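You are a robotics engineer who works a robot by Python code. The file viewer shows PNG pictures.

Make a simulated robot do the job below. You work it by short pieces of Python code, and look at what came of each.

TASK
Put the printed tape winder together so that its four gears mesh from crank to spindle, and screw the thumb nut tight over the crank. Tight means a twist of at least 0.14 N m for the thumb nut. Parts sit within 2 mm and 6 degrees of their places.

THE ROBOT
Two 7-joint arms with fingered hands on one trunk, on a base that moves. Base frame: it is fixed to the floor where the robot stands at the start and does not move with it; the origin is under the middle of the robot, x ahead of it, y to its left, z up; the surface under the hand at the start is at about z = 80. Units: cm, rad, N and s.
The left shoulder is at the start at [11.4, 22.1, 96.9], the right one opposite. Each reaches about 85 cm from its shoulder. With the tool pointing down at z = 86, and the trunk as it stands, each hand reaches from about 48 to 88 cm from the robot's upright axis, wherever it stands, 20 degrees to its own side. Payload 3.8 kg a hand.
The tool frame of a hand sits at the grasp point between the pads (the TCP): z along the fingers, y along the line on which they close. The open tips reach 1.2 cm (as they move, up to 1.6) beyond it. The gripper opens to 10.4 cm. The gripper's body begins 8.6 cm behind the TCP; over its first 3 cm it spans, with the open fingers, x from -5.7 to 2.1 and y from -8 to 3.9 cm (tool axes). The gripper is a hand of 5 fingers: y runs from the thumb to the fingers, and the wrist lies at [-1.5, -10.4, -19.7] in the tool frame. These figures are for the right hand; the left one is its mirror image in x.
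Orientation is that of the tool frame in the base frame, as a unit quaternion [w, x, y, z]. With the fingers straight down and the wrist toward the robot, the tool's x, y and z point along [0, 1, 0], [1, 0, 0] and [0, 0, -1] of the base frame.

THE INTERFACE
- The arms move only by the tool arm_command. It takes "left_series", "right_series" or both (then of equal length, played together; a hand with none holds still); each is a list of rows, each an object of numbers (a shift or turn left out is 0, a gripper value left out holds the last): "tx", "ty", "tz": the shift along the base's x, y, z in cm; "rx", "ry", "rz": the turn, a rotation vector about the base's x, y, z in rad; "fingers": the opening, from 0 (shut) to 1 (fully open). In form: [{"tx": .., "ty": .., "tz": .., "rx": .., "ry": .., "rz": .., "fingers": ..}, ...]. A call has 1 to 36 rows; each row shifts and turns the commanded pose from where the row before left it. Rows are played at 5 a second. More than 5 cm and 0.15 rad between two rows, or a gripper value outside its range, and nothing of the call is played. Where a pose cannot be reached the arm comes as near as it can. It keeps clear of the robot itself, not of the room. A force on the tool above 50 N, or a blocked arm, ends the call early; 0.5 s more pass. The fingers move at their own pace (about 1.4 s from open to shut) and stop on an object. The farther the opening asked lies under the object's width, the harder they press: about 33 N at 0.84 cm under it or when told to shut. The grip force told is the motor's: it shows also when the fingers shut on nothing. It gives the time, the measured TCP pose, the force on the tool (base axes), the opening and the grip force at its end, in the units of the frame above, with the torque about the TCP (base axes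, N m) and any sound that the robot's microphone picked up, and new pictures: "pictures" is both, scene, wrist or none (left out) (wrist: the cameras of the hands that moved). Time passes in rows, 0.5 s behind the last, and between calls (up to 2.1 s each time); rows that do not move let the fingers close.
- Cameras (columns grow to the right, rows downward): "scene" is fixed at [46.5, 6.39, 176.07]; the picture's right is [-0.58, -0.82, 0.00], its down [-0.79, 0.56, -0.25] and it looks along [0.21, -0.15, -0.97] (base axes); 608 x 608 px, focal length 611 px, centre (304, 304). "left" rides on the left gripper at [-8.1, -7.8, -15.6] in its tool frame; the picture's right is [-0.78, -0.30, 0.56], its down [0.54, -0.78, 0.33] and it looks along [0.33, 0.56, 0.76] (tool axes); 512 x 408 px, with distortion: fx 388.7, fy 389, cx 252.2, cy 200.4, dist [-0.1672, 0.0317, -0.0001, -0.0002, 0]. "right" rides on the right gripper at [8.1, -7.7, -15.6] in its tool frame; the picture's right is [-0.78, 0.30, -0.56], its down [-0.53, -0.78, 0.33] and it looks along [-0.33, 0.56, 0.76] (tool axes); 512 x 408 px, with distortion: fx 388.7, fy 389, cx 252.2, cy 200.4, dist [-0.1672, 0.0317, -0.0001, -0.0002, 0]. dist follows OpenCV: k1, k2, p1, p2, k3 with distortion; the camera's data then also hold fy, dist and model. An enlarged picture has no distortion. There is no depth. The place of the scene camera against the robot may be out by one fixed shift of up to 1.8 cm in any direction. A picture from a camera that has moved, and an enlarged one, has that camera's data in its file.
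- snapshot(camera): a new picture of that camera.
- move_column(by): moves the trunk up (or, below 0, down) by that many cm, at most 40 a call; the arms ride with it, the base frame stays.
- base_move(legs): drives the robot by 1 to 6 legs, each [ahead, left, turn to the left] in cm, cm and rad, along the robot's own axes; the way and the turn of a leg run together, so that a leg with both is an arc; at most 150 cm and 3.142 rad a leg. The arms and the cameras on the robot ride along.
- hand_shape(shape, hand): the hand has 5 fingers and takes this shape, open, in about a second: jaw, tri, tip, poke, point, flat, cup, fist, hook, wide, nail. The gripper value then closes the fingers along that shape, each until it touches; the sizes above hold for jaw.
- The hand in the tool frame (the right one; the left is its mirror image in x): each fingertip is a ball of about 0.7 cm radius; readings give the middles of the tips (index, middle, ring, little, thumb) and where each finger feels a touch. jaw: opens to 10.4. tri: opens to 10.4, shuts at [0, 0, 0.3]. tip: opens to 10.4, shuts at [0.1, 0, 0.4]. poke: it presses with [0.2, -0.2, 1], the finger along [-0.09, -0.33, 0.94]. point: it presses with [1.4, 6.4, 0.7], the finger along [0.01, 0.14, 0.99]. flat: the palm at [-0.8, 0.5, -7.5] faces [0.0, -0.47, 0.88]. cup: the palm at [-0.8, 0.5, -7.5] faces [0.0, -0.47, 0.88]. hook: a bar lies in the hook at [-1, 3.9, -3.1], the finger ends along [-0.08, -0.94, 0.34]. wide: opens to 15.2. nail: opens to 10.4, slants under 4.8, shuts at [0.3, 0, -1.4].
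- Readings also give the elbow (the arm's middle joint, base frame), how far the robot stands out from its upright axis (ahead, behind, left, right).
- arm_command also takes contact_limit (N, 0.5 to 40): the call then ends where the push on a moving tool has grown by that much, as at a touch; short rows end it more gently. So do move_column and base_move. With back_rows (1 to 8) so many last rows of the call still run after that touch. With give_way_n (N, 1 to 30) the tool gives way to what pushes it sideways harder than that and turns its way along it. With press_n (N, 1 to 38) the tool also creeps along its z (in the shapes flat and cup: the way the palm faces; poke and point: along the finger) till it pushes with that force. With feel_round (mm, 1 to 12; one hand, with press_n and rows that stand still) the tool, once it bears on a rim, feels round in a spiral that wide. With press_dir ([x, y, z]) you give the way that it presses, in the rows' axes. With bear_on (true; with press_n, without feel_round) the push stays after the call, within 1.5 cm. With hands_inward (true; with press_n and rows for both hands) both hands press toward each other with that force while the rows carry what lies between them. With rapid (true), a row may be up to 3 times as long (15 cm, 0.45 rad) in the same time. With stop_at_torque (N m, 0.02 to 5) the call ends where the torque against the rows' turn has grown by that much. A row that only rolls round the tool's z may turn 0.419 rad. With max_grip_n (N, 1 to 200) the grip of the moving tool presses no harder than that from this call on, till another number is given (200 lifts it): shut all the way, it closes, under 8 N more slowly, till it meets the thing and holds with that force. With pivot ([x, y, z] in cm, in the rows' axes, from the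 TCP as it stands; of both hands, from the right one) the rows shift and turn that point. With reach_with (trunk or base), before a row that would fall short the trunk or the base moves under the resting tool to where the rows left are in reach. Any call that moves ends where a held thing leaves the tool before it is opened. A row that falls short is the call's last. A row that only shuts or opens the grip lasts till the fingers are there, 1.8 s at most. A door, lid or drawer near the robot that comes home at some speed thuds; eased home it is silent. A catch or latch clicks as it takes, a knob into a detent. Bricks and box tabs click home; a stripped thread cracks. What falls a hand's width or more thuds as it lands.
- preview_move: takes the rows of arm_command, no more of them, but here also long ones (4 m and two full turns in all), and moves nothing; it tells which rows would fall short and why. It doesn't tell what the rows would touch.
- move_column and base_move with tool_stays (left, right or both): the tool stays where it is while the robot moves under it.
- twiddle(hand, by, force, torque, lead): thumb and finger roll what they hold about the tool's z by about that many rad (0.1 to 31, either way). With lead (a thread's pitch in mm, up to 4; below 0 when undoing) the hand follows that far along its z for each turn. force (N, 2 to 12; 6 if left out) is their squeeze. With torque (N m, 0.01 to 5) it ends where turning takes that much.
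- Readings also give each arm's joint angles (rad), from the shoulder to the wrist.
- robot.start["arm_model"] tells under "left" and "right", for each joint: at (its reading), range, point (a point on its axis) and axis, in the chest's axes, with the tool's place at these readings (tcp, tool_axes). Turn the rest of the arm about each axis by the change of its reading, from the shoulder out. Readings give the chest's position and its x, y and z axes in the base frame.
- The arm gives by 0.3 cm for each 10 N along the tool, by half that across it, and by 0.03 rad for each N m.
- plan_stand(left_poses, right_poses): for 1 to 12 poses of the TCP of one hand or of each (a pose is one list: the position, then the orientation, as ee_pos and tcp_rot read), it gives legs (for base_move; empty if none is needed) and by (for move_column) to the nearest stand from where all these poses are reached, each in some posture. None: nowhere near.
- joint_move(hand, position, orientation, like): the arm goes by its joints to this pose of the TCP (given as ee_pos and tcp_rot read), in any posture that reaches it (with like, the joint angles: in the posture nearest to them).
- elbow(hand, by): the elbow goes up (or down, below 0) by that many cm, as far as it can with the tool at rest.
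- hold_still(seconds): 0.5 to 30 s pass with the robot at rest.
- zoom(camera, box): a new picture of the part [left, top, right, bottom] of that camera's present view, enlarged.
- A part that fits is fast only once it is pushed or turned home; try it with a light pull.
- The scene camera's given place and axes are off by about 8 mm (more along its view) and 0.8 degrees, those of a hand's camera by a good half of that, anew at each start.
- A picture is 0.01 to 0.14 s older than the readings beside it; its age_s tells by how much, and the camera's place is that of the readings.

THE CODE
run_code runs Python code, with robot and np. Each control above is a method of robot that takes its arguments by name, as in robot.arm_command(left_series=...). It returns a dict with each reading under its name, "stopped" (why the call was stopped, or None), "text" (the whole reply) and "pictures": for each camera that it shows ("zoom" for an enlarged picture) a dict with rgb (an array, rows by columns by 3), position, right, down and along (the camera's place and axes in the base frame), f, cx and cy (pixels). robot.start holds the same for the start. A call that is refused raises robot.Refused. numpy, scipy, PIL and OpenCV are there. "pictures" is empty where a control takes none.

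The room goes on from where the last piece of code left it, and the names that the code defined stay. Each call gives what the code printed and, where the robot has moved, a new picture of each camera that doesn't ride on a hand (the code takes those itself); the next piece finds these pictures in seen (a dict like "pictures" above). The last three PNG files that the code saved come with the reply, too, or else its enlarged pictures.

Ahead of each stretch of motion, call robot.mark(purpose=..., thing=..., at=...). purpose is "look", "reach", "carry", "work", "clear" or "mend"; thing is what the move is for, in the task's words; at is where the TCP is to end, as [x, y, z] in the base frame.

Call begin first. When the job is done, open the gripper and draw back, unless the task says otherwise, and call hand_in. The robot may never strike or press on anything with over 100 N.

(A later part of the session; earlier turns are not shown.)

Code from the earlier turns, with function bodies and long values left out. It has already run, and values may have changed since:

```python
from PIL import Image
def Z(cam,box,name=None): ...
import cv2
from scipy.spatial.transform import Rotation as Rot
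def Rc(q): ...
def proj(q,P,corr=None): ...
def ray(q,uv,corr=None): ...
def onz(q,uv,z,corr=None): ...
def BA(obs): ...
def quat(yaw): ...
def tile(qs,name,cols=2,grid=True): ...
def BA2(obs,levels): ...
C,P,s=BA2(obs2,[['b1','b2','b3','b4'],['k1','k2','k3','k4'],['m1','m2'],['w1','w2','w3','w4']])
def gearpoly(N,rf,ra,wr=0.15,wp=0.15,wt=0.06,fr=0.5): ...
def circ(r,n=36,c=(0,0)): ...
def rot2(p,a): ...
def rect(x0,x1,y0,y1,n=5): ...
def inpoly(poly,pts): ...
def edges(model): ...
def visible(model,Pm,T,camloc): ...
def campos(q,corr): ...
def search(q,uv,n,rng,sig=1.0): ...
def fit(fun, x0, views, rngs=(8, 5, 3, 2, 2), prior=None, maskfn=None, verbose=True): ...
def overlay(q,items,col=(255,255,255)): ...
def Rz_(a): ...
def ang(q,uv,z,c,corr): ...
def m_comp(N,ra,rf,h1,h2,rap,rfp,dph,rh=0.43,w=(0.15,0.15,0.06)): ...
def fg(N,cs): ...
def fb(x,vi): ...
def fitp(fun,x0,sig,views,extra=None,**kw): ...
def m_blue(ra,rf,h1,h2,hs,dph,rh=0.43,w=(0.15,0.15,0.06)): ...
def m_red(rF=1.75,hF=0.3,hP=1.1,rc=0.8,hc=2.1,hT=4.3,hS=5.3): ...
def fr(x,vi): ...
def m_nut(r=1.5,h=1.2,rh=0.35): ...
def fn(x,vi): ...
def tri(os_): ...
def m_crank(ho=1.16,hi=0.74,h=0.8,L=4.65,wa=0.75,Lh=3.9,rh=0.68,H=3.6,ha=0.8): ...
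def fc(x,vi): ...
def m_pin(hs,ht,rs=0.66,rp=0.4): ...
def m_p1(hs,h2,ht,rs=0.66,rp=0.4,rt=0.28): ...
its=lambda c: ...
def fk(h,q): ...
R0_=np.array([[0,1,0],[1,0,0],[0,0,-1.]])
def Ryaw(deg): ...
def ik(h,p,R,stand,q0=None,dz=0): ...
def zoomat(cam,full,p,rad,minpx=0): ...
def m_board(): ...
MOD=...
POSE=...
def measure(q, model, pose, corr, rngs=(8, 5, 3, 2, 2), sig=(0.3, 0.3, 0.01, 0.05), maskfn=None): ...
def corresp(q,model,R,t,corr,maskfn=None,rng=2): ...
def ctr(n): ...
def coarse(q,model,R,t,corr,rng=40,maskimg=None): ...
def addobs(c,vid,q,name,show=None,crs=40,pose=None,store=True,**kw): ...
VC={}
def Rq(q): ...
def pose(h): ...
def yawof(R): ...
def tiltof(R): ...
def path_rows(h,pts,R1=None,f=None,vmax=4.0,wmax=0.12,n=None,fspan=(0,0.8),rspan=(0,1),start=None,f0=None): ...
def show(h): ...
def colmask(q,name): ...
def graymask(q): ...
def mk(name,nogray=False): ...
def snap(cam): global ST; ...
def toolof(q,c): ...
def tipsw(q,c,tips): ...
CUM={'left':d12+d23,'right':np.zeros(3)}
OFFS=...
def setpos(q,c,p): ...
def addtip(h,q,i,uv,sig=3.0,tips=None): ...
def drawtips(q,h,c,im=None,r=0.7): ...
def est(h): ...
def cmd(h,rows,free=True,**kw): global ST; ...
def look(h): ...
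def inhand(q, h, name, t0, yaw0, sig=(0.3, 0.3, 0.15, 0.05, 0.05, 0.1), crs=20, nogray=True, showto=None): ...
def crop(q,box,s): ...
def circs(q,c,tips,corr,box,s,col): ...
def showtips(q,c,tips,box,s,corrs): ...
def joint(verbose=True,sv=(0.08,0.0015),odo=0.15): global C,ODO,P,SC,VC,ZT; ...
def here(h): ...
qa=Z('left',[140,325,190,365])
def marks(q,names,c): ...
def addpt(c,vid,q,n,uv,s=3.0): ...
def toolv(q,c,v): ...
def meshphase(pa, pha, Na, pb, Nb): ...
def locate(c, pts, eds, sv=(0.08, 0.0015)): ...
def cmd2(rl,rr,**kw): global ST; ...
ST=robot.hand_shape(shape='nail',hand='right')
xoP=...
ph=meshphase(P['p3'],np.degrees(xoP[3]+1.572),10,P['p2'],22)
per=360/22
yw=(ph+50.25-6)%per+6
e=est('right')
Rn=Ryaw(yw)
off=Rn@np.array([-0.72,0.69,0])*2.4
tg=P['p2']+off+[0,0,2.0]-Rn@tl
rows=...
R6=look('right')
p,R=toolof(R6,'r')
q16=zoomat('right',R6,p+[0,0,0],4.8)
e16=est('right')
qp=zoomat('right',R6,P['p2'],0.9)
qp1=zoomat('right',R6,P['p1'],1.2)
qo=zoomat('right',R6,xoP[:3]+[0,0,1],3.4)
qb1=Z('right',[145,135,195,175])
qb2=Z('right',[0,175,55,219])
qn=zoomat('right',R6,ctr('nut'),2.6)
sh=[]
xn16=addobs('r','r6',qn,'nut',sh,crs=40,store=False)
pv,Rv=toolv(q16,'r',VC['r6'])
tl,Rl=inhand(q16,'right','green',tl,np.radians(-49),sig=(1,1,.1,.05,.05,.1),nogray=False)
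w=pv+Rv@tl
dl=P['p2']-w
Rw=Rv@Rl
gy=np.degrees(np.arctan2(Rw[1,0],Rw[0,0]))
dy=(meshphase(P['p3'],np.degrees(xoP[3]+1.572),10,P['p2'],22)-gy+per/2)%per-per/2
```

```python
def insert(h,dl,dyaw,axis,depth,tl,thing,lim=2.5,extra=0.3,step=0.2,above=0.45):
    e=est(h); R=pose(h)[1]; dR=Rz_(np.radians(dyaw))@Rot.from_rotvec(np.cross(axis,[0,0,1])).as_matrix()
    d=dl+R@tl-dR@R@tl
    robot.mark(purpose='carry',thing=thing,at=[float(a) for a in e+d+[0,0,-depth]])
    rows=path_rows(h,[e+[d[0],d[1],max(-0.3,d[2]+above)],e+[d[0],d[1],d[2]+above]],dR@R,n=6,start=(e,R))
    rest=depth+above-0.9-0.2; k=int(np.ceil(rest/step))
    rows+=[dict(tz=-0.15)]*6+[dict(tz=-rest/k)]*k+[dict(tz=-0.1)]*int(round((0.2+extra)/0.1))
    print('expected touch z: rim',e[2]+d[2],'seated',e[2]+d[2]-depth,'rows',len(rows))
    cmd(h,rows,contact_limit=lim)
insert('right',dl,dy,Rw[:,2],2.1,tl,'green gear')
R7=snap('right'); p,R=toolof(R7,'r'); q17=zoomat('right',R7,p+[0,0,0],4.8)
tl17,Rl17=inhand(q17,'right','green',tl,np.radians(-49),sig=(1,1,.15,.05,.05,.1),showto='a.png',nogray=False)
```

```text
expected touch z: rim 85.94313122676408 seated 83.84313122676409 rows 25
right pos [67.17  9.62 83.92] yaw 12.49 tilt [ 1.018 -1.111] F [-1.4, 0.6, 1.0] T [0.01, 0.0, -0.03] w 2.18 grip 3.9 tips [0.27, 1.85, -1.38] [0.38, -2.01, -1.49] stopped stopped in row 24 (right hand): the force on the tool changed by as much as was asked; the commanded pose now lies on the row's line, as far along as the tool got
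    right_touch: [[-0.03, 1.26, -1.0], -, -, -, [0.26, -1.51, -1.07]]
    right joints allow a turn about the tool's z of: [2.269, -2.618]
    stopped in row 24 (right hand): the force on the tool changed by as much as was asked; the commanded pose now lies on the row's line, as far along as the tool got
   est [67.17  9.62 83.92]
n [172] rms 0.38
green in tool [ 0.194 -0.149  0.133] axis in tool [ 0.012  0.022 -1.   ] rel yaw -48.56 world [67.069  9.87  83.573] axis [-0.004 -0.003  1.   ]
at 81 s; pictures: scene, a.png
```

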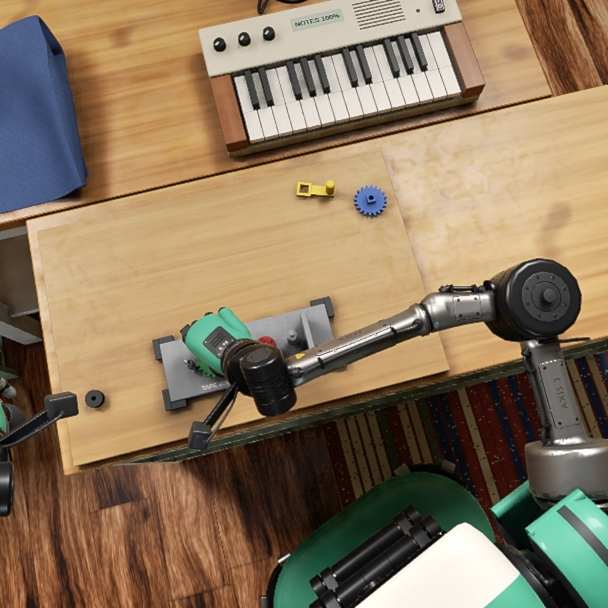

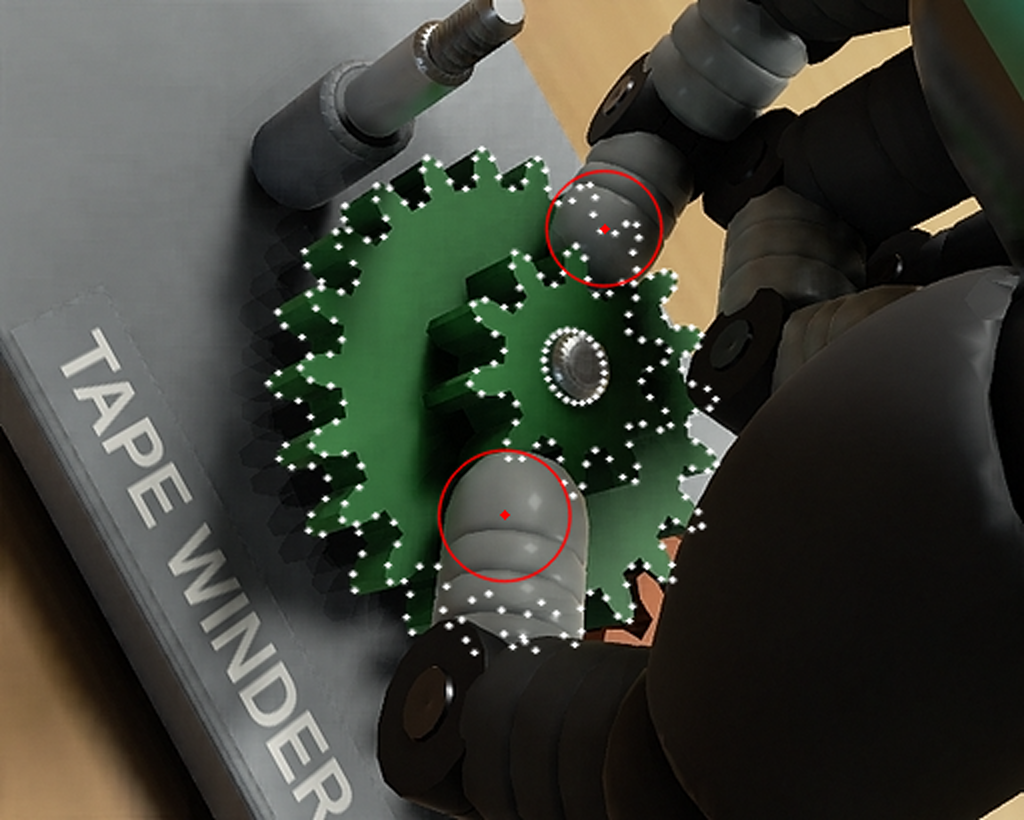

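```python
OFFS['right'].append(toolof(R7,'r')[0]-CUM['right']); ZB=P['b1'][2]-0.02
e=est('right')
robot.mark(purpose='clear',thing='green gear',at=list(e+[0,0,4.5]))
cmd('right',[dict(fingers=0.33,tz=0.1),dict(fingers=0.33,tz=0.1),dict(tz=0.8),dict(tz=1.6),dict(tz=2.0)])
xb_=POSE['blue']; yb=np.degrees(xb_[3]+0.321); Rn=Ryaw(yb); tg=np.array([xb_[0],xb_[1],ZT+3.0])-Rn@np.array([0.25,-0.1,0]); print(yb)
robot.mark(purpose='reach',thing='blue gear',at=list(tg-[0,0,2.8]))
e=est('right')
rows=path_rows('right',[e+[1,-2,4],tg+[0,3,9],tg],Rn,f=0.24,vmax=4,start=here('right')); print(len(rows))
cmd('right',rows); print(ST['right_fingertips'])
R8=look('right'); Image.fromarray(R8['rgb']).save('b.png')
p,R=toolof(R8,'r'); q=zoomat('right',R8,p+[0,0,-0.8],4.6); setpos(q,'r',est('right')); qR8=q
sh=[]; x=addobs('r','r8',q,'blue',sh,crs=30,maskfn=mk('blue',True),store=False)
xf=addobs('r','r8',q,'blue',pose=x,crs=0,maskfn=mk('blue',True),store=False,sig=(1,1,1,.05))
Image.fromarray(cv2.resize(drawtips(q,'right',C['r'],sh[0]),None,fx=2,fy=2,interpolation=cv2.INTER_CUBIC)).save('a.png')
S6=snap('scene'); qs=zoomat('scene',S6,[66.2,8,84],6.5); sh=[]
xgP=addobs('s','s',qs,'green',sh,pose=[P['p2'][0],P['p2'][1],ZB+1.25,np.radians(-48.56+12.49)],crs=10,store=False,maskfn=mk('green'))
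xoP=addobs('s','s',qs,'orange',pose=[P['p3'][0],P['p3'][1],ZB+0.35,xoP[3]],crs=4,store=False,maskfn=mk('orange'))
tile([qs,sh[0]],'c.png')
```

```text
right pos [67.17  9.76 88.49] yaw 12.49 tilt [ 1.018 -1.111] F [0.4, 0.4, -0.6] T [-0.02, 0.0, -0.02] w 3.43 grip 0.2 tips [0.23, 2.44, -1.38] [0.21, -2.5, -1.44] stopped None
    right joints allow a turn about the tool's z of: [2.094, -2.443]
   est [67.198  9.697 88.439]
-20.822428940895186
15
right pos [ 74.6  -25.05  84.36] yaw -20.52 tilt [0. 0.] F [-0.2, 0.6, 0.6] T [0.02, 0.01, -0.04] w 2.55 grip 0.0 tips [0.22, 1.96, -1.37] [0.23, -1.99, -1.5] stopped None
    right joints allow a turn about the tool's z of: [2.094, -2.269]
   est [ 74.631 -24.987  84.278]
[[0.22, 1.96, -1.37], [-0.84, -0.42, -4.77], [-2.44, -0.74, -5.47], [-3.68, -0.89, -6.22], [0.23, -1.99, -1.5]]
   cam-derived [ 74.627 -25.098  84.148] est [ 74.63  -25.009  84.252]
r r8 blue 157 [ 74.684 -24.721  81.247  -0.685] d [ 0.047 -0.024 -0.004 -0.001]
r r8 blue 157 [ 74.706 -24.769  81.161  -0.685] d [ 0.022 -0.048 -0.086 -0.   ]
s s green 263 [66.958  9.916 83.671 -0.619] d [ 0.029  0.018 -0.     0.011]
s s orange 198 [65.572  6.168 82.771 -1.017] d [ 0.069  0.048 -0.     0.001]
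at 86 s; pictures: scene, b.png, a.png, c.png
```

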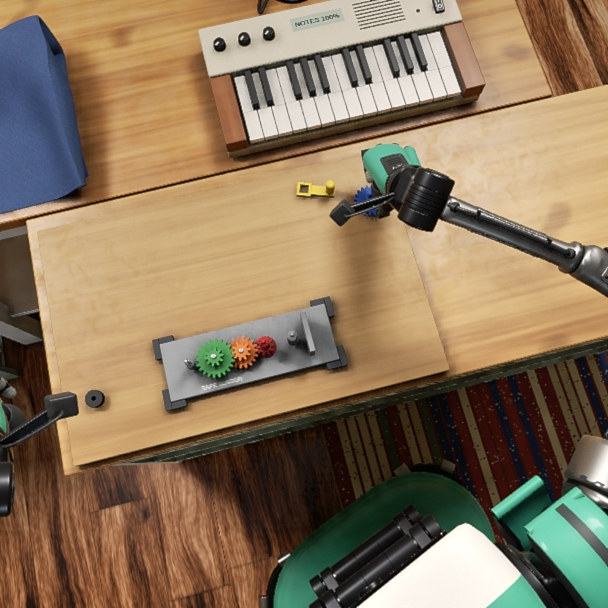

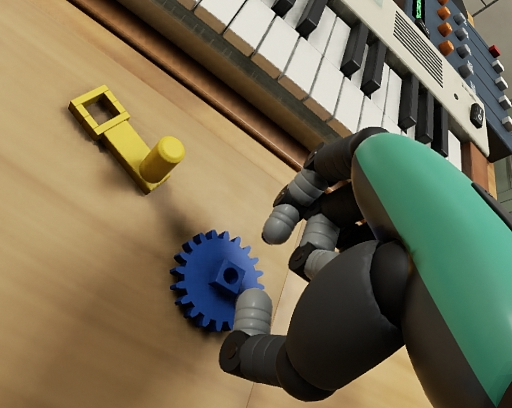

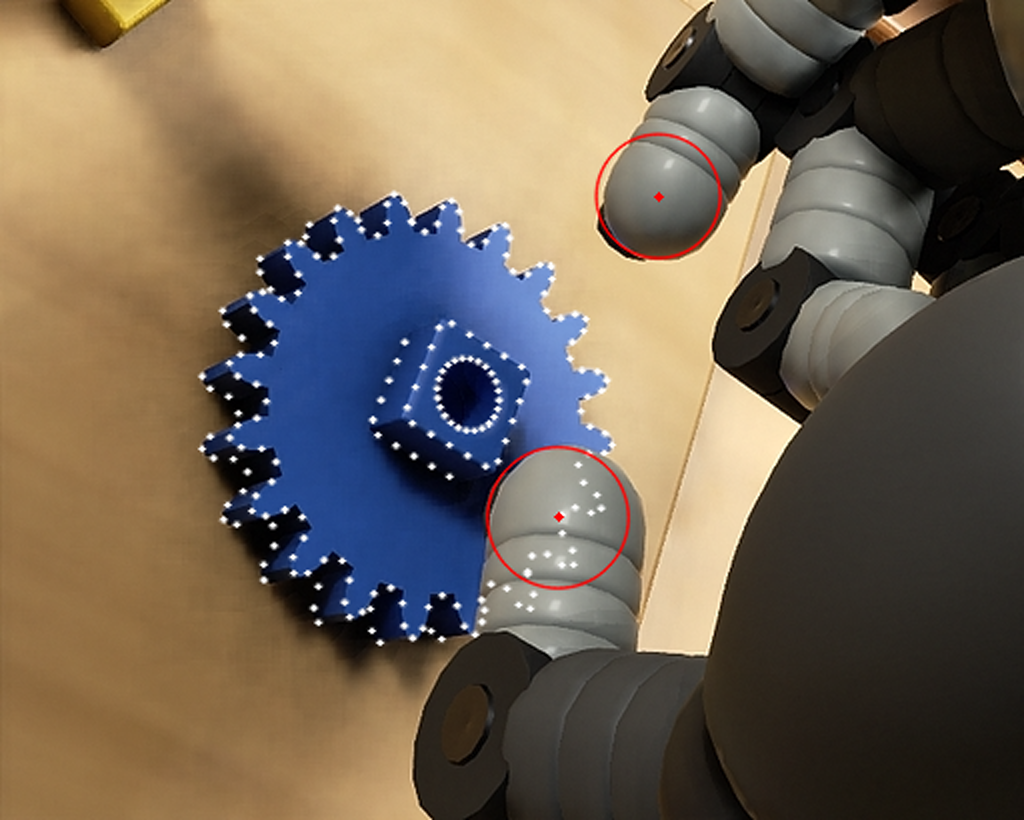

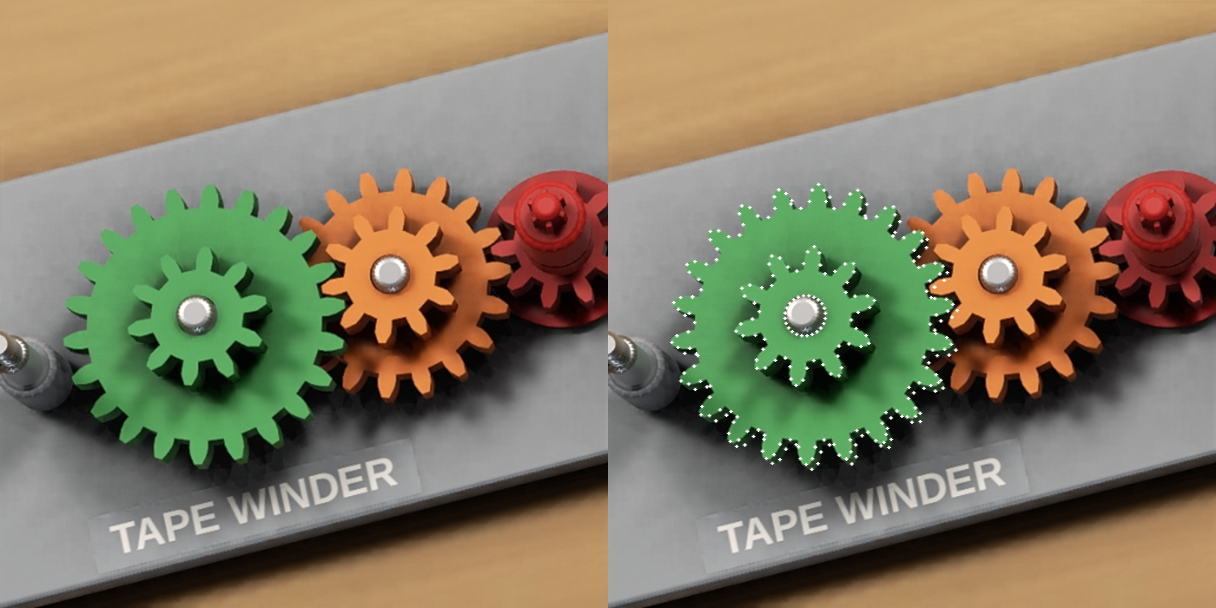

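```python
e=est('right'); R=pose('right')[1]; dz=0.5*(xf[2]-x[2]); xy=(x[:2]+xf[:2])/2
tg=np.r_[xy,ZT+dz+0.14]-R@np.array([0.2,-0.1,0]); print(tg,tg-e)
robot.mark(purpose='reach',thing='blue gear',at=list(tg))
rows=path_rows('right',[np.r_[tg[:2],e[2]-1.2],tg+[0,0,0.4]],Ryaw(yb),n=6,start=here('right'))+[dict(tz=-0.12)]*7
cmd('right',rows,contact_limit=2)
R9=snap('right'); p,R=toolof(R9,'r'); q=zoomat('right',R9,p+[0,0,0.5],4.0)
tl,Rl=inhand(q,'right','blue',[0.2,-0.1,0.15],-0.321,sig=(1,1,.2,.003,.003,.1))
if ST['stopped'] and abs(tl[0]-0.2)<0.2 and abs(tl[1]+0.1)<0.3 and tl[2]<0.4:
    cmd('right',[dict(fingers=0.0),dict(),dict()],free=False,max_grip_n=8,press_n=2.5)
    R9=look('right'); p,R=toolof(R9,'r'); q=zoomat('right',R9,p+[0,0,0.5],4.0)
tl,Rl=inhand(q,'right','blue',tl,-0.321,sig=(1,1,.2,.02,.02,.1),showto='a.png')
```

```text
[ 74.718 -24.967  81.348] [ 0.088  0.042 -2.904]
right pos [ 74.78 -24.88  81.39] yaw -21.19 tilt [-0.284 -0.194] F [1.1, -0.5, 0.6] T [0.01, 0.02, 0.0] w 2.47 grip 0.1 tips [0.31, 1.94, -1.4] [0.23, -1.99, -1.5] stopped stopped in row 13 (right hand): the force on the tool changed by as much as was asked; the commanded pose now lies on the row's line, as far along as the tool got
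    right_touch: [[0.56, 1.51, -0.72], -, -, -, -]
    right joints allow a turn about the tool's z of: [2.094, -2.269]
    stopped in row 13 (right hand): the force on the tool changed by as much as was asked; the commanded pose now lies on the row's line, as far along as the tool got
   est [ 74.78 -24.88  81.39]
n [137] rms 0.4
blue in tool [ 0.096 -0.096  0.147] axis in tool [ 0.     0.002 -1.   ] rel yaw -18.05 world [ 74.66  -24.902  81.125] axis [-0.003  0.004  1.   ]
right pos [ 74.75 -24.89  81.41] yaw -21.19 tilt [-0.284 -0.194] F [-0.7, 1.8, 2.8] T [-0.03, -0.02, 0.0] w 0.92 grip 7.7 tips [0.46, 0.93, -1.35] [0.33, -1.47, -1.51] stopped None
    left_mean force: [0.19, 0.19, -0.09]
    right_mean force: [-0.6, 0.46, 3.14]
    right_touch: [[0.16, 0.66, -1.0], -, -, -, [0.12, -1.02, -1.25]]
    right joints allow a turn about the tool's z of: [2.094, -2.269]
   est [ 74.75 -24.89  81.41]
   cam-derived [ 74.68  -25.042  81.286] est [ 74.715 -24.966  81.348]
n [124] rms 0.39
blue in tool [ 0.186 -0.252  0.158] axis in tool [ 0.001  0.008 -1.   ] rel yaw -20.75 world [ 74.513 -24.777  81.126] axis [0.003 0.002 1.   ]
at 91 s; pictures: scene, a.png
```

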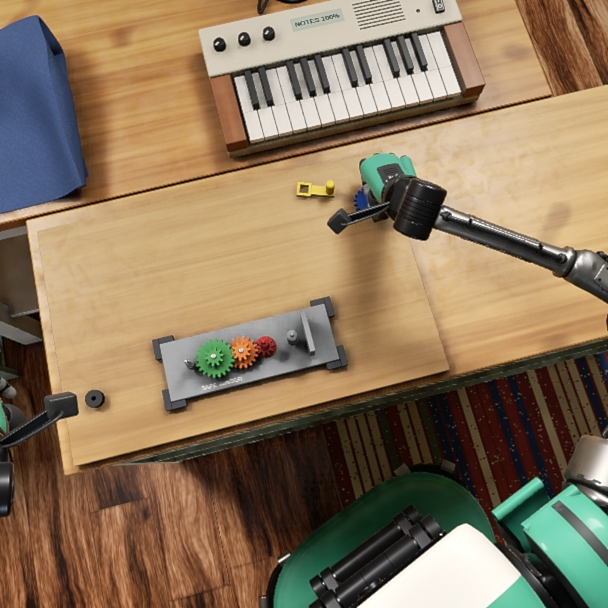

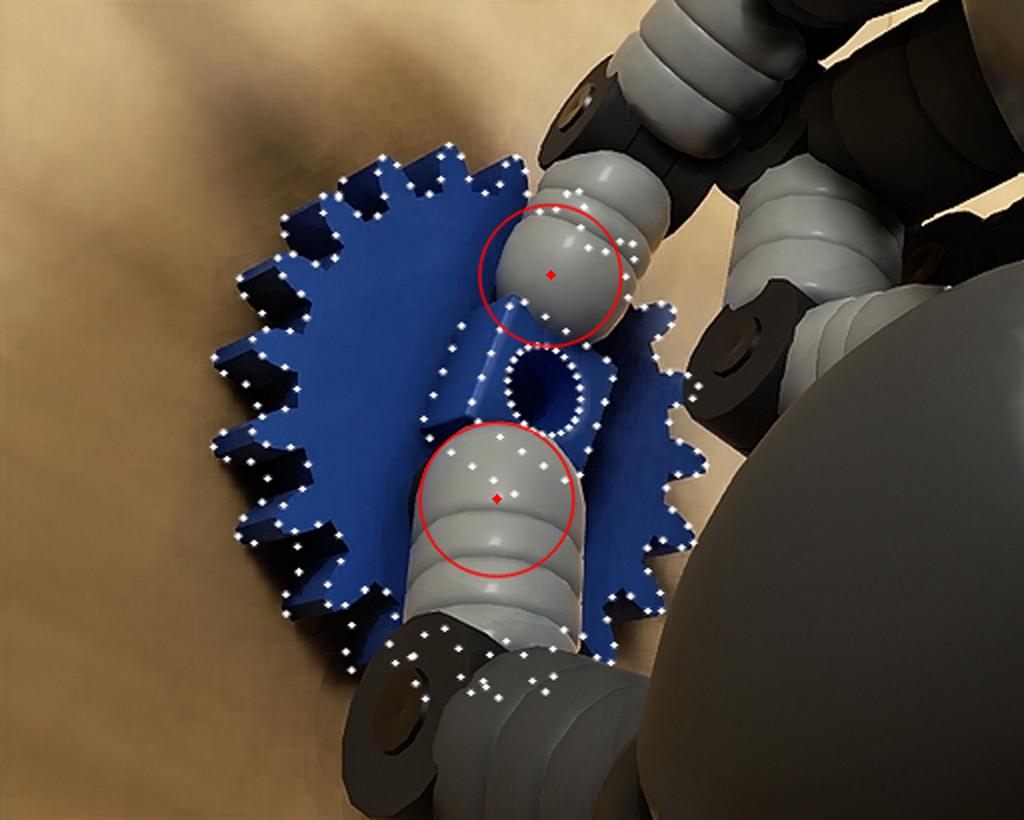

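```python
qf=Z('right',[280,190,400,286]); Image.fromarray(cv2.resize(np.clip((qf['rgb']/255.)**0.55*255,0,255).astype(np.uint8),None,fx=2,fy=2,interpolation=cv2.INTER_CUBIC)).save('a.png')
def toolray(q,uv,x,c='r'):
    p,R=toolof(q,c); o,d=ray(q,uv,C[c]); o=R.T@(o-p); d=R.T@d; return o+d*(x-o[0])/d[0]
for xx in (-0.3,0,0.3): print('middle DIP',toolray(q,(735/2,345/2),xx))
print('index DIP',toolray(q,(575/2,105/2),1.1),'thumb IP',toolray(q,(400/2,710/2),1.2))
print(ST['right_fingertips'])
# stud heights from the earlier views
cv=C['r']+VC['r6']; base=np.r_[P['p1'][:2],ZB]
def mp1(hs,h2,ht): return [(circ(.62,24),0,hs-0.06,'tb'),(circ(.39,16),hs,h2-0.08,'tb'),(circ(.29,12),h2,ht-0.08,'t')]
def mp2(hs,ht): return [(circ(.62,24),0,hs-0.06,'tb'),(circ(.39,16),hs,ht-0.1,'tb')]
it=lambda c:[(mp1(2.2,3.95,P['p1'][2]-ZB),np.eye(3),base,c),(mp2(1.25,P['p2'][2]-ZB),np.eye(3),np.r_[P['p2'][:2],ZB],c)]
Image.fromarray(cv2.resize(overlay(q16,it(cv),(255,0,0))[40:330,:200],None,fx=3,fy=3,interpolation=cv2.INTER_CUBIC)).save('b.png')
Image.fromarray(overlay(qa,it(C['l']+VC['l8']),(255,0,0))).save('c.png')
print(P['p1'][2]-ZB,P['p2'][2]-ZB,P['p3'][2]-ZB,P['p4'][2]-ZB)
phb=meshphase(P['p2'],np.degrees(xgP[3]-0.085),10,P['p1'],20); print(phb,(phb+20.75)%18+np.array([-18,0,18,36]))
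```

```text
middle DIP [-0.3    0.019 -3.591]
middle DIP [ 0.    -0.255 -4.016]
middle DIP [ 0.3   -0.528 -4.44 ]
index DIP [ 1.1    2.431 -1.878] thumb IP [ 1.2   -3.889 -2.667]
[[0.46, 0.93, -1.35], [-0.81, -0.37, -5.52], [-2.49, -0.71, -6.25], [-3.62, -0.64, -6.83], [0.33, -1.47, -1.51]]
5.1866226943236455 3.340217133401211 2.478261947732449 2.100955611427139
7.6753590416081465 [-7.575 10.425 28.425 46.425]
at 91 s; pictures: a.png, b.png, c.png
```

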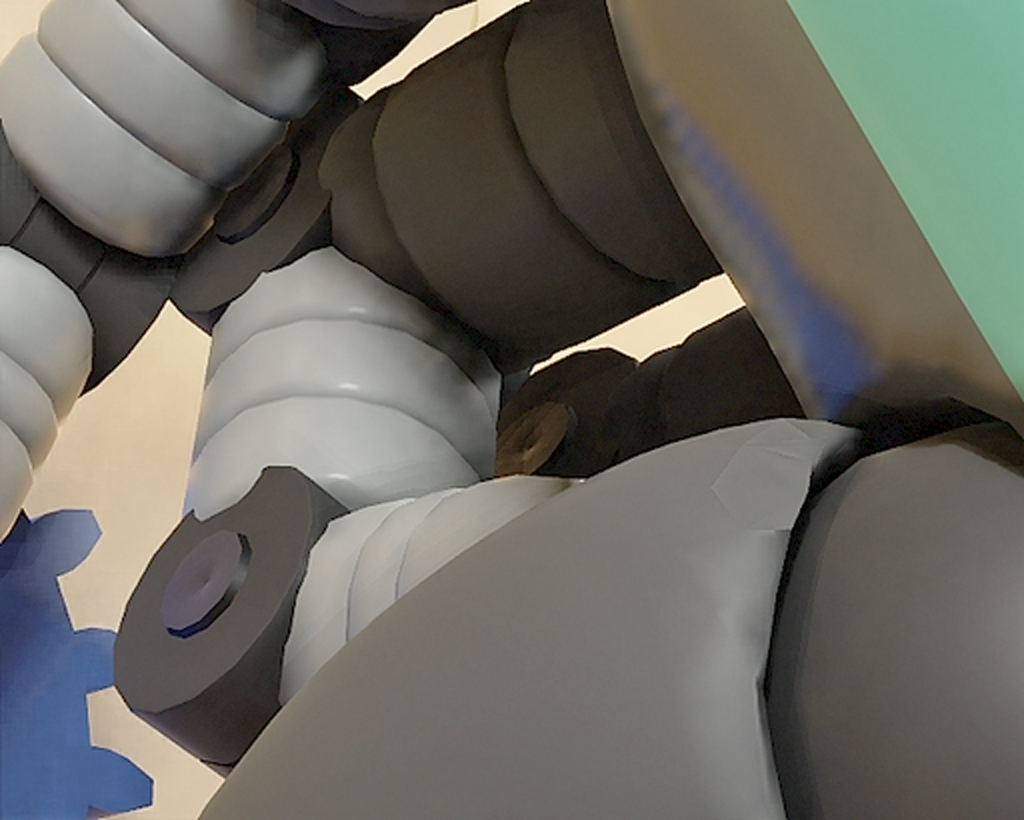

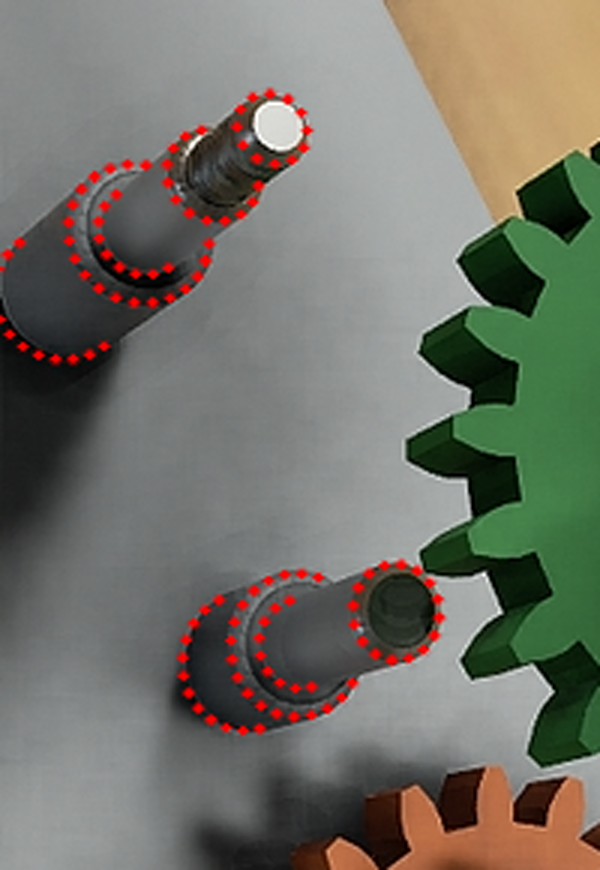

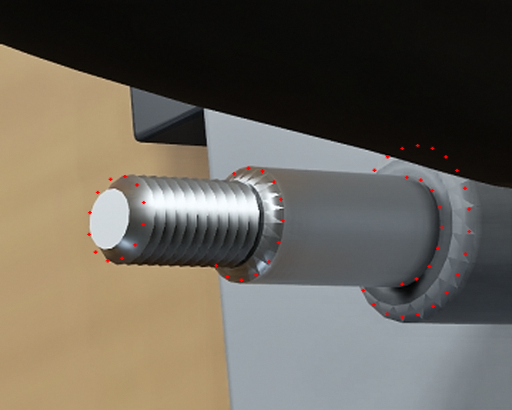

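```python
yw=28.4; e=est('right'); Rn=Ryaw(yw); off=Rn@np.array([-0.72,0.69,0])*2.4
tg=P['p1']+off+[0,0,1.7]-Rn@tl
robot.mark(purpose='carry',thing='blue gear',at=list(P['p1']-[0,0,3.0]-Rn@tl))
rows=[dict(tz=0.4),dict(tz=0.8)]+path_rows('right',[e+[0,0,11],tg+[2,-8,4],tg],Rn,vmax=3.2,wmax=0.09,start=(e+[0,0,1.2],pose('right')[1])); print(len(rows))
print(robot.preview_move(right_series=rows)['text'])
cmd('right',rows)
R10=look('right'); p,R=toolof(R10,'r'); q18=zoomat('right',R10,p+[0,0,0],4.8)
Image.fromarray(R10['rgb']).save('b.png')
tl,Rl=inhand(q18,'right','blue',tl,np.radians(-20.75),sig=(1,1,.1,.05,.05,.1),showto='a.png',nogray=False)
e18=est('right')
qp1=zoomat('right',R10,P['p1'],1.0); qb1=zoomat('right',R10,P['b1']+[.5,.2,0],1.8); qg=zoomat('right',R10,xgP[:3]+[0,0,1],3.8); qn=zoomat('right',R10,ctr('nut'),2.6)
for q in (qp1,qb1,qg,qn,q18):
    if q is not None: setpos(q,'r',e18)
sh=[]; xg18=addobs('r','r10',qg,'green',sh,pose=xgP,crs=24,store=False,maskfn=mk('green'))
if qn is not None: xn18=addobs('r','r10',qn,'nut',sh,crs=40,store=False)
tile([marks(qp1,['p1'],C['r']),marks(qb1,['b1','k1'],C['r'])]+sh,'c.png')
```

```text
22
every row is in reach
right fingertips at the last pose, as now bent (base frame): [[71.6, 13.6, 90.7], [71.0, 11.9, 94.8], [71.5, 10.2, 95.6], [72.0, 9.3, 96.1], [69.4, 12.3, 90.8]]
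right pos [70.88 12.67 89.22] yaw 28.56 tilt [0.274 0.237] F [0.6, 0.6, -0.2] T [-0.01, 0.03, -0.02] w 0.92 grip 8.1 tips [0.29, 0.99, -1.35] [0.19, -1.54, -1.51] stopped None
    right_touch: [[0.12, 0.41, -1.01], -, -, -, [-0.04, -1.02, -1.2]]
    right joints allow a turn about the tool's z of: [1.92, -1.745]
   est [70.85  12.674 89.384]
   cam-derived [70.878 12.678 89.23 ] est [70.857 12.675 89.346]
n [69] rms 0.58
blue in tool [ 0.168 -0.068  0.218] axis in tool [-0.023 -0.026 -0.999] rel yaw -19.65 world [70.738 12.795 89.013] axis [-0.009 -0.037  0.999]
r r10 green 211 [66.995  9.795 83.678 -0.619] d [ 0.036 -0.122  0.007  0.   ]
r r10 nut 67 [72.682 28.023 81.252 -0.41 ] d [ 0.027 -0.07   0.001  0.008]
p1 [252.271 204.015]
b1 [225.313 251.777]
k1 [285.808 128.373]
at 96 s; pictures: scene, b.png, a.png, c.png
```

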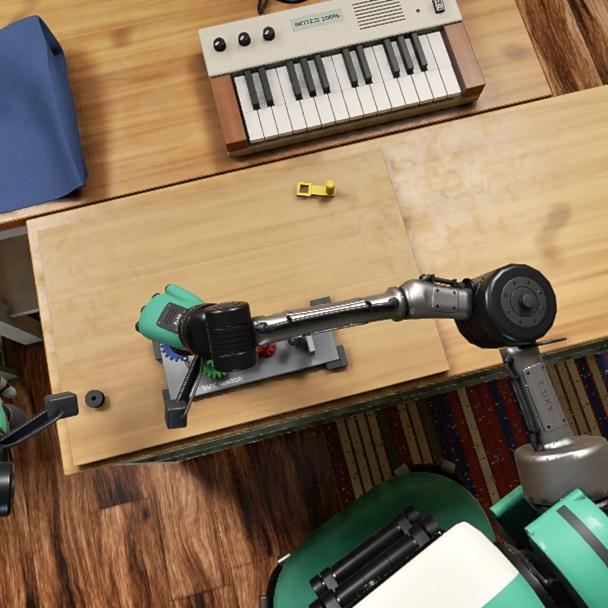

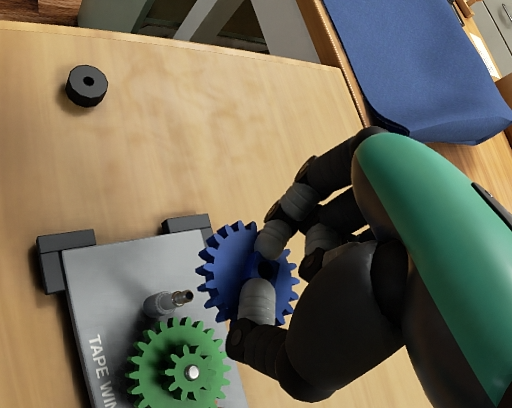

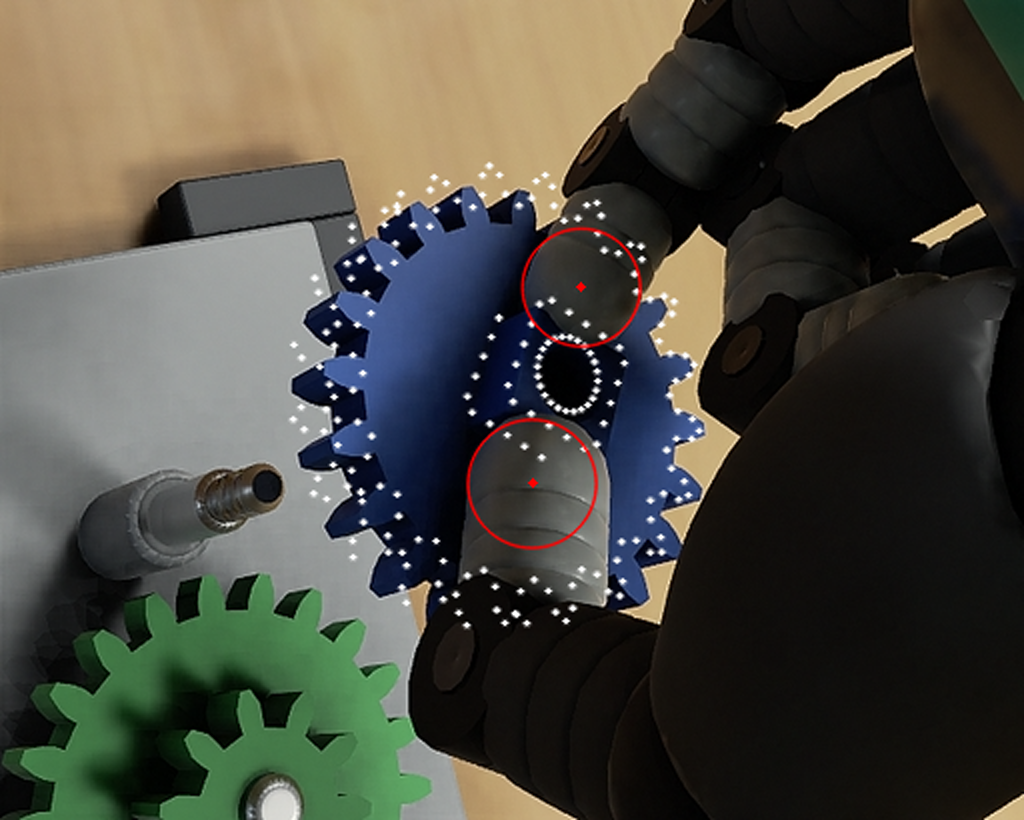

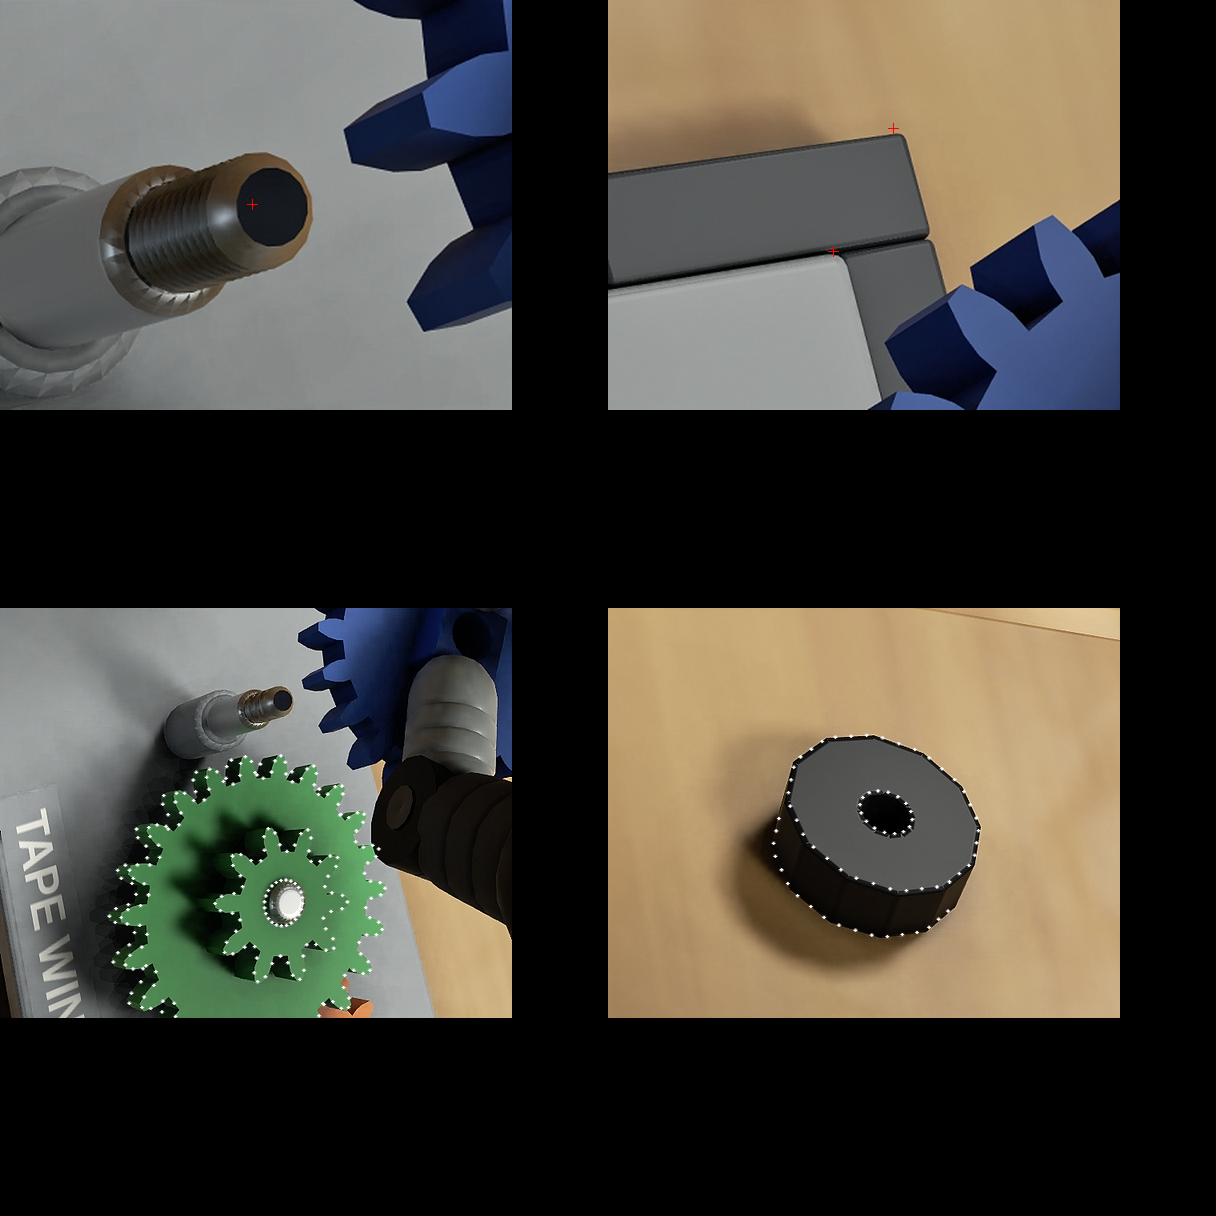

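```python
def inhand2(q,h,name,t0,yaw0,yaws=(-8,-4,0,4,8),tilts=((0,0),(0.08,0),(-0.08,0),(0,0.08),(0,-0.08)),sig=(1,1,.15,.2,.2,.2),showto=None,nogray=False,Rl0=None,crs=14):
    c=h[0]; p,R=toolof(q,c); model=MOD[name]; mf=mk(name,nogray) if name!='nut' else None; cand=[]
    for dy in yaws:
        for tx,ty in tilts:
            Rl=Rot.from_rotvec([tx,ty,0]).as_matrix()@(R0_.T@Rz_(yaw0) if Rl0 is None else Rl0)@Rz_(np.radians(dy)); Ro=R@Rl; t=p+R@np.array(t0,float)
            t=t+coarse(q,model,Ro,t,C[c],crs); n=len(corresp(q,model,Ro,t,C[c],mf,rng=3)[0]); cand.append((n,Ro,t))
    cand.sort(key=lambda a:-a[0]); best=None
    for n,Ro,t in cand[:4]:
        f=lambda x,vi:(model,Rot.from_rotvec(x[3:]).as_matrix()@Ro,x[:3],C[c])
        x=fitp(f,np.r_[t,0,0,0],sig,[q],rngs=(6,4,3,2,2),maskfn=mf,verbose=False); m,Rw,tw,_=f(x,0)
        n2=len(corresp(q,model,Rw,tw,C[c],mf,rng=1.25)[0])
        if best is None or n2>best[0]: best=(n2,Rw,tw)
    n2,Rw,tw=best; tl=R.T@(tw-p); Rl=R.T@Rw
    print(n2,name,'in tool',tl,'axis in tool',Rl[:,2],'rel yaw %.2f'%np.degrees(np.arctan2((R0_@Rl)[1,0],(R0_@Rl)[0,0])),'world',tw,'axis',Rw[:,2])
    if showto:
        qq=dict(q); qq['rgb']=np.clip((q['rgb']/255.)**0.7*255,0,255).astype(np.uint8)
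        Image.fromarray(cv2.resize(drawtips(q,h,C[c],overlay(qq,[(model,Rw,tw,C[c])])),None,fx=2,fy=2,interpolation=cv2.INTER_CUBIC)).save(showto)
    return tl,Rl
tl,Rl=inhand2(q18,'right','blue',[0.186,-0.25,0.16],np.radians(-20.75),showto='a.png')
```

```text
136 blue in tool [ 0.063 -0.315  0.166] axis in tool [ 0.021  0.053 -0.998] rel yaw -15.42 world [70.55  12.581 89.18 ] axis [0.039 0.04  0.998]
at 96 s; pictures: a.png
```

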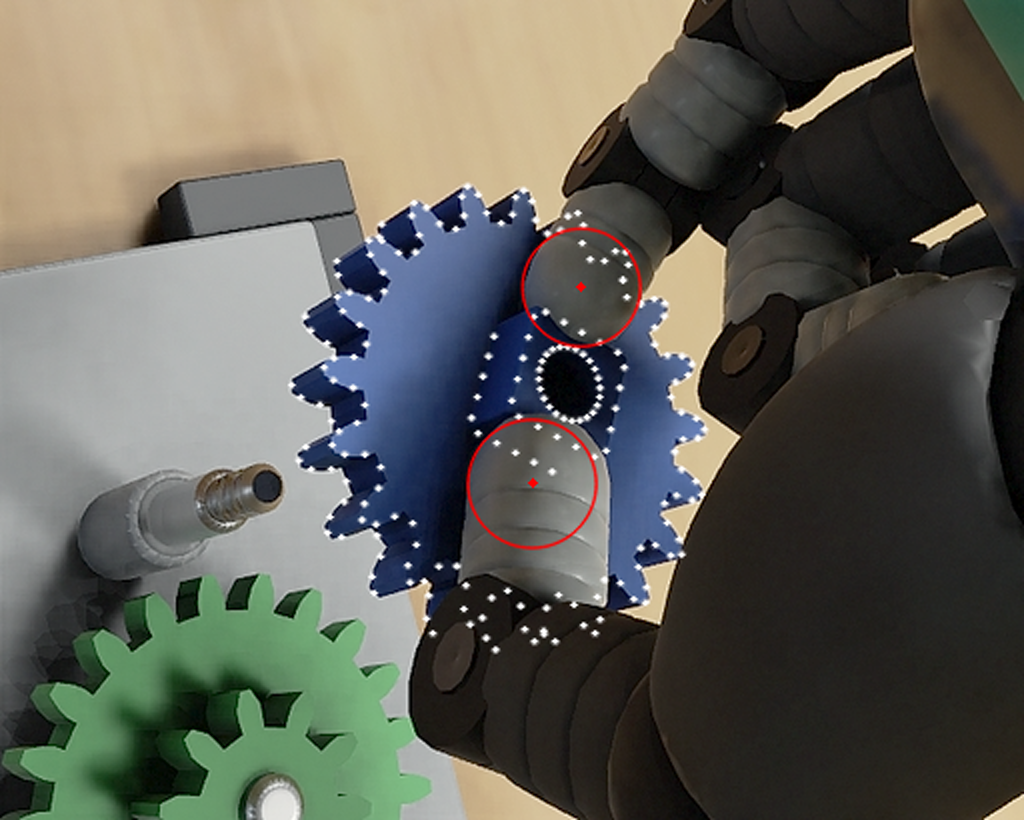

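```python
v=locate('r',[(qp1,P['p1'],(272,207),3),(qb1,P['b1'],(236,255),4),(qb1,P['k1'],(295,133),4)],[(qg,'green',xgP,xg18),(qn,'nut',POSE['nut'],xn18)],sv=(0.1,0.0015))
pv,Rv=toolv(q18,'r',v); w=pv+Rv@tl; dl=P['p1']-w; Rw=Rv@Rl
gy=np.degrees(np.arctan2(Rw[1,0],Rw[0,0])); dy=(meshphase(P['p2'],np.degrees(xg18[3]-0.085),10,P['p1'],20)-gy+9)%18-9
print('delta',dl,'axis',Rw[:,2],'dyaw',dy)
insert('right',dl,dy,Rw[:,2],3.0,tl,'blue gear',lim=3)
R11=snap('right'); p,R=toolof(R11,'r'); q19=zoomat('right',R11,p+[0,0,0],4.8)
tl19,Rl19=inhand2(q19,'right','blue',tl,0,Rl0=Rl,yaws=(-3,0,3),tilts=((0,0),(.04,0),(-.04,0)),showto='a.png')
```

```text
view [-0.091 -0.008  0.022] [1.058 0.081 1.642] cost 5.1691114376346015 pt res [-0.504  1.622 -0.114  0.451  0.128  0.034]
delta [-2.27   0.796 -1.509] axis [0.038 0.038 0.999] dyaw -5.45356271510121
expected touch z: rim 87.8517215796971 seated 84.8517215796971 rows 29
right pos [68.61 13.54 86.4 ] yaw 23.08 tilt [ 1.883 -1.932] F [-0.1, -0.6, 0.2] T [0.01, 0.04, 0.0] w 0.85 grip 8.1 tips [0.29, 0.99, -1.35] [0.31, -1.51, -1.44] stopped stopped in row 19 (right hand): the force on the tool changed by as much as was asked; the commanded pose now lies on the row's line, as far along as the tool got
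    right_touch: [[0.14, 0.34, -1.04], -, -, -, [0.16, -1.04, -1.24]]
    right joints allow a turn about the tool's z of: [2.094, -2.094]
    stopped in row 19 (right hand): the force on the tool changed by as much as was asked; the commanded pose now lies on the row's line, as far along as the tool got
   est [68.61 13.54 86.4 ]
134 blue in tool [ 0.102 -0.27   0.2  ] axis in tool [ 0.04   0.022 -0.999] rel yaw -20.07 world [68.267 13.529 86.123] axis [-0.031  0.009  0.999]
at 100 s; pictures: scene, a.png
```

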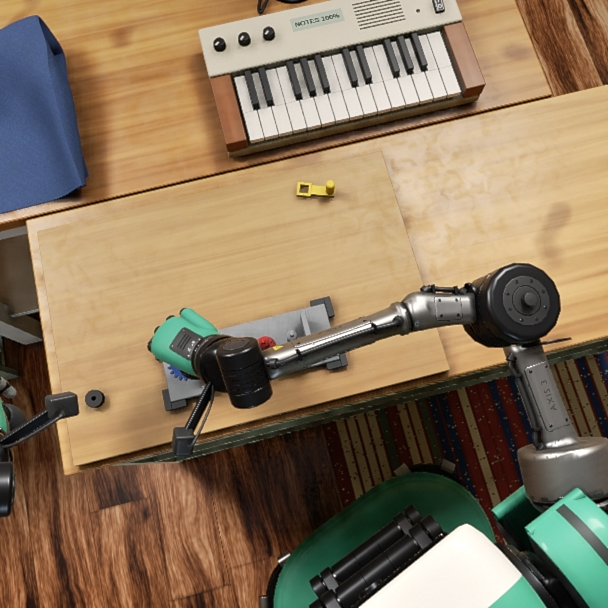

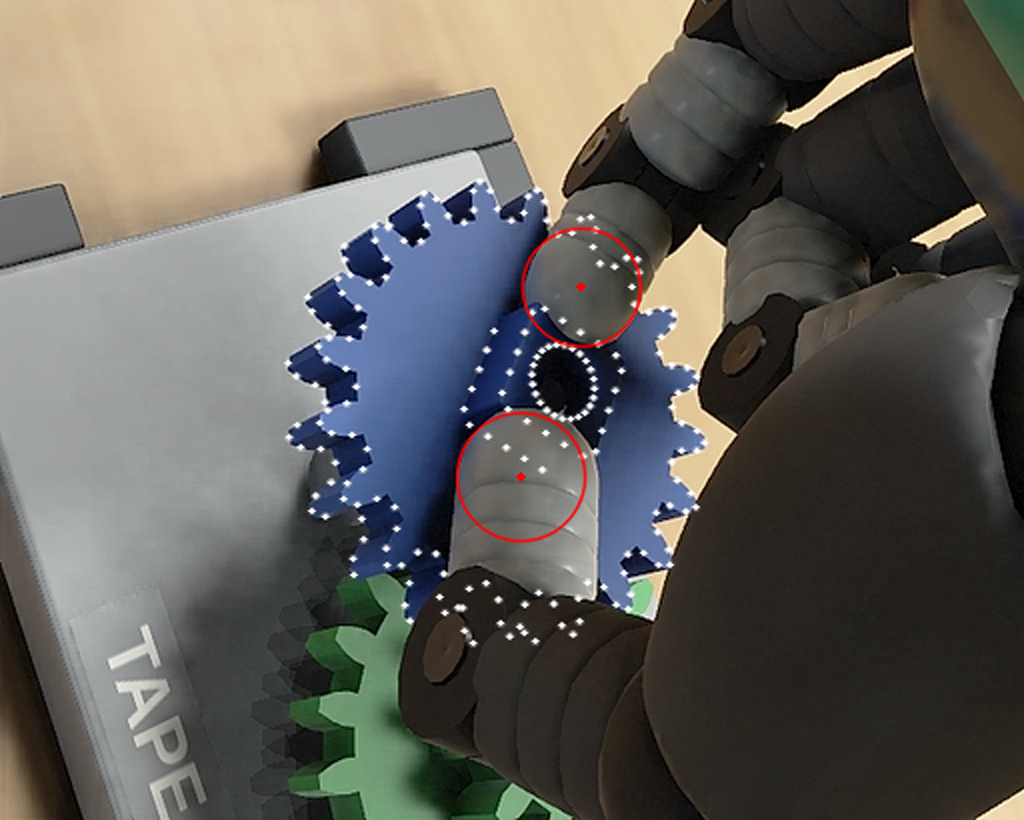

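```python
OFFS['right'].append(toolof(R11,'r')[0]-CUM['right']); e19=est('right')
qb1=zoomat('right',R11,P['b1']+[.5,.2,0],1.8); qb2=zoomat('right',R11,P['b2'],1.8); qn=zoomat('right',R11,ctr('nut'),2.6); qg=zoomat('right',R11,xgP[:3]+[0,0,1],3.8)
for q in (qb1,qb2,qn,qg,q19):
    if q is not None: setpos(q,'r',e19)
sh=[]; xg19=addobs('r','r11',qg,'green',sh,pose=xgP,crs=24,store=False,maskfn=mk('green'))
if qn is not None: xn19=addobs('r','r11',qn,'nut',sh,crs=40,store=False)
tile([marks(qb1,['b1','k1'],C['r']),marks(qb2,['b2','k2'],C['r'])]+sh,'c.png')
```

```text
r r11 green 97 [66.863  9.917 83.667 -0.621] d [-0.095  0.    -0.004 -0.002]
r r11 nut 62 [72.521 27.967 81.247 -0.412] d [-0.133 -0.126 -0.004  0.005]
b1 [234.627 252.647]
k1 [265.188 129.522]
b2 [260.587 202.457]
k2 [105.25  131.626]
at 100 s; pictures: c.png
```

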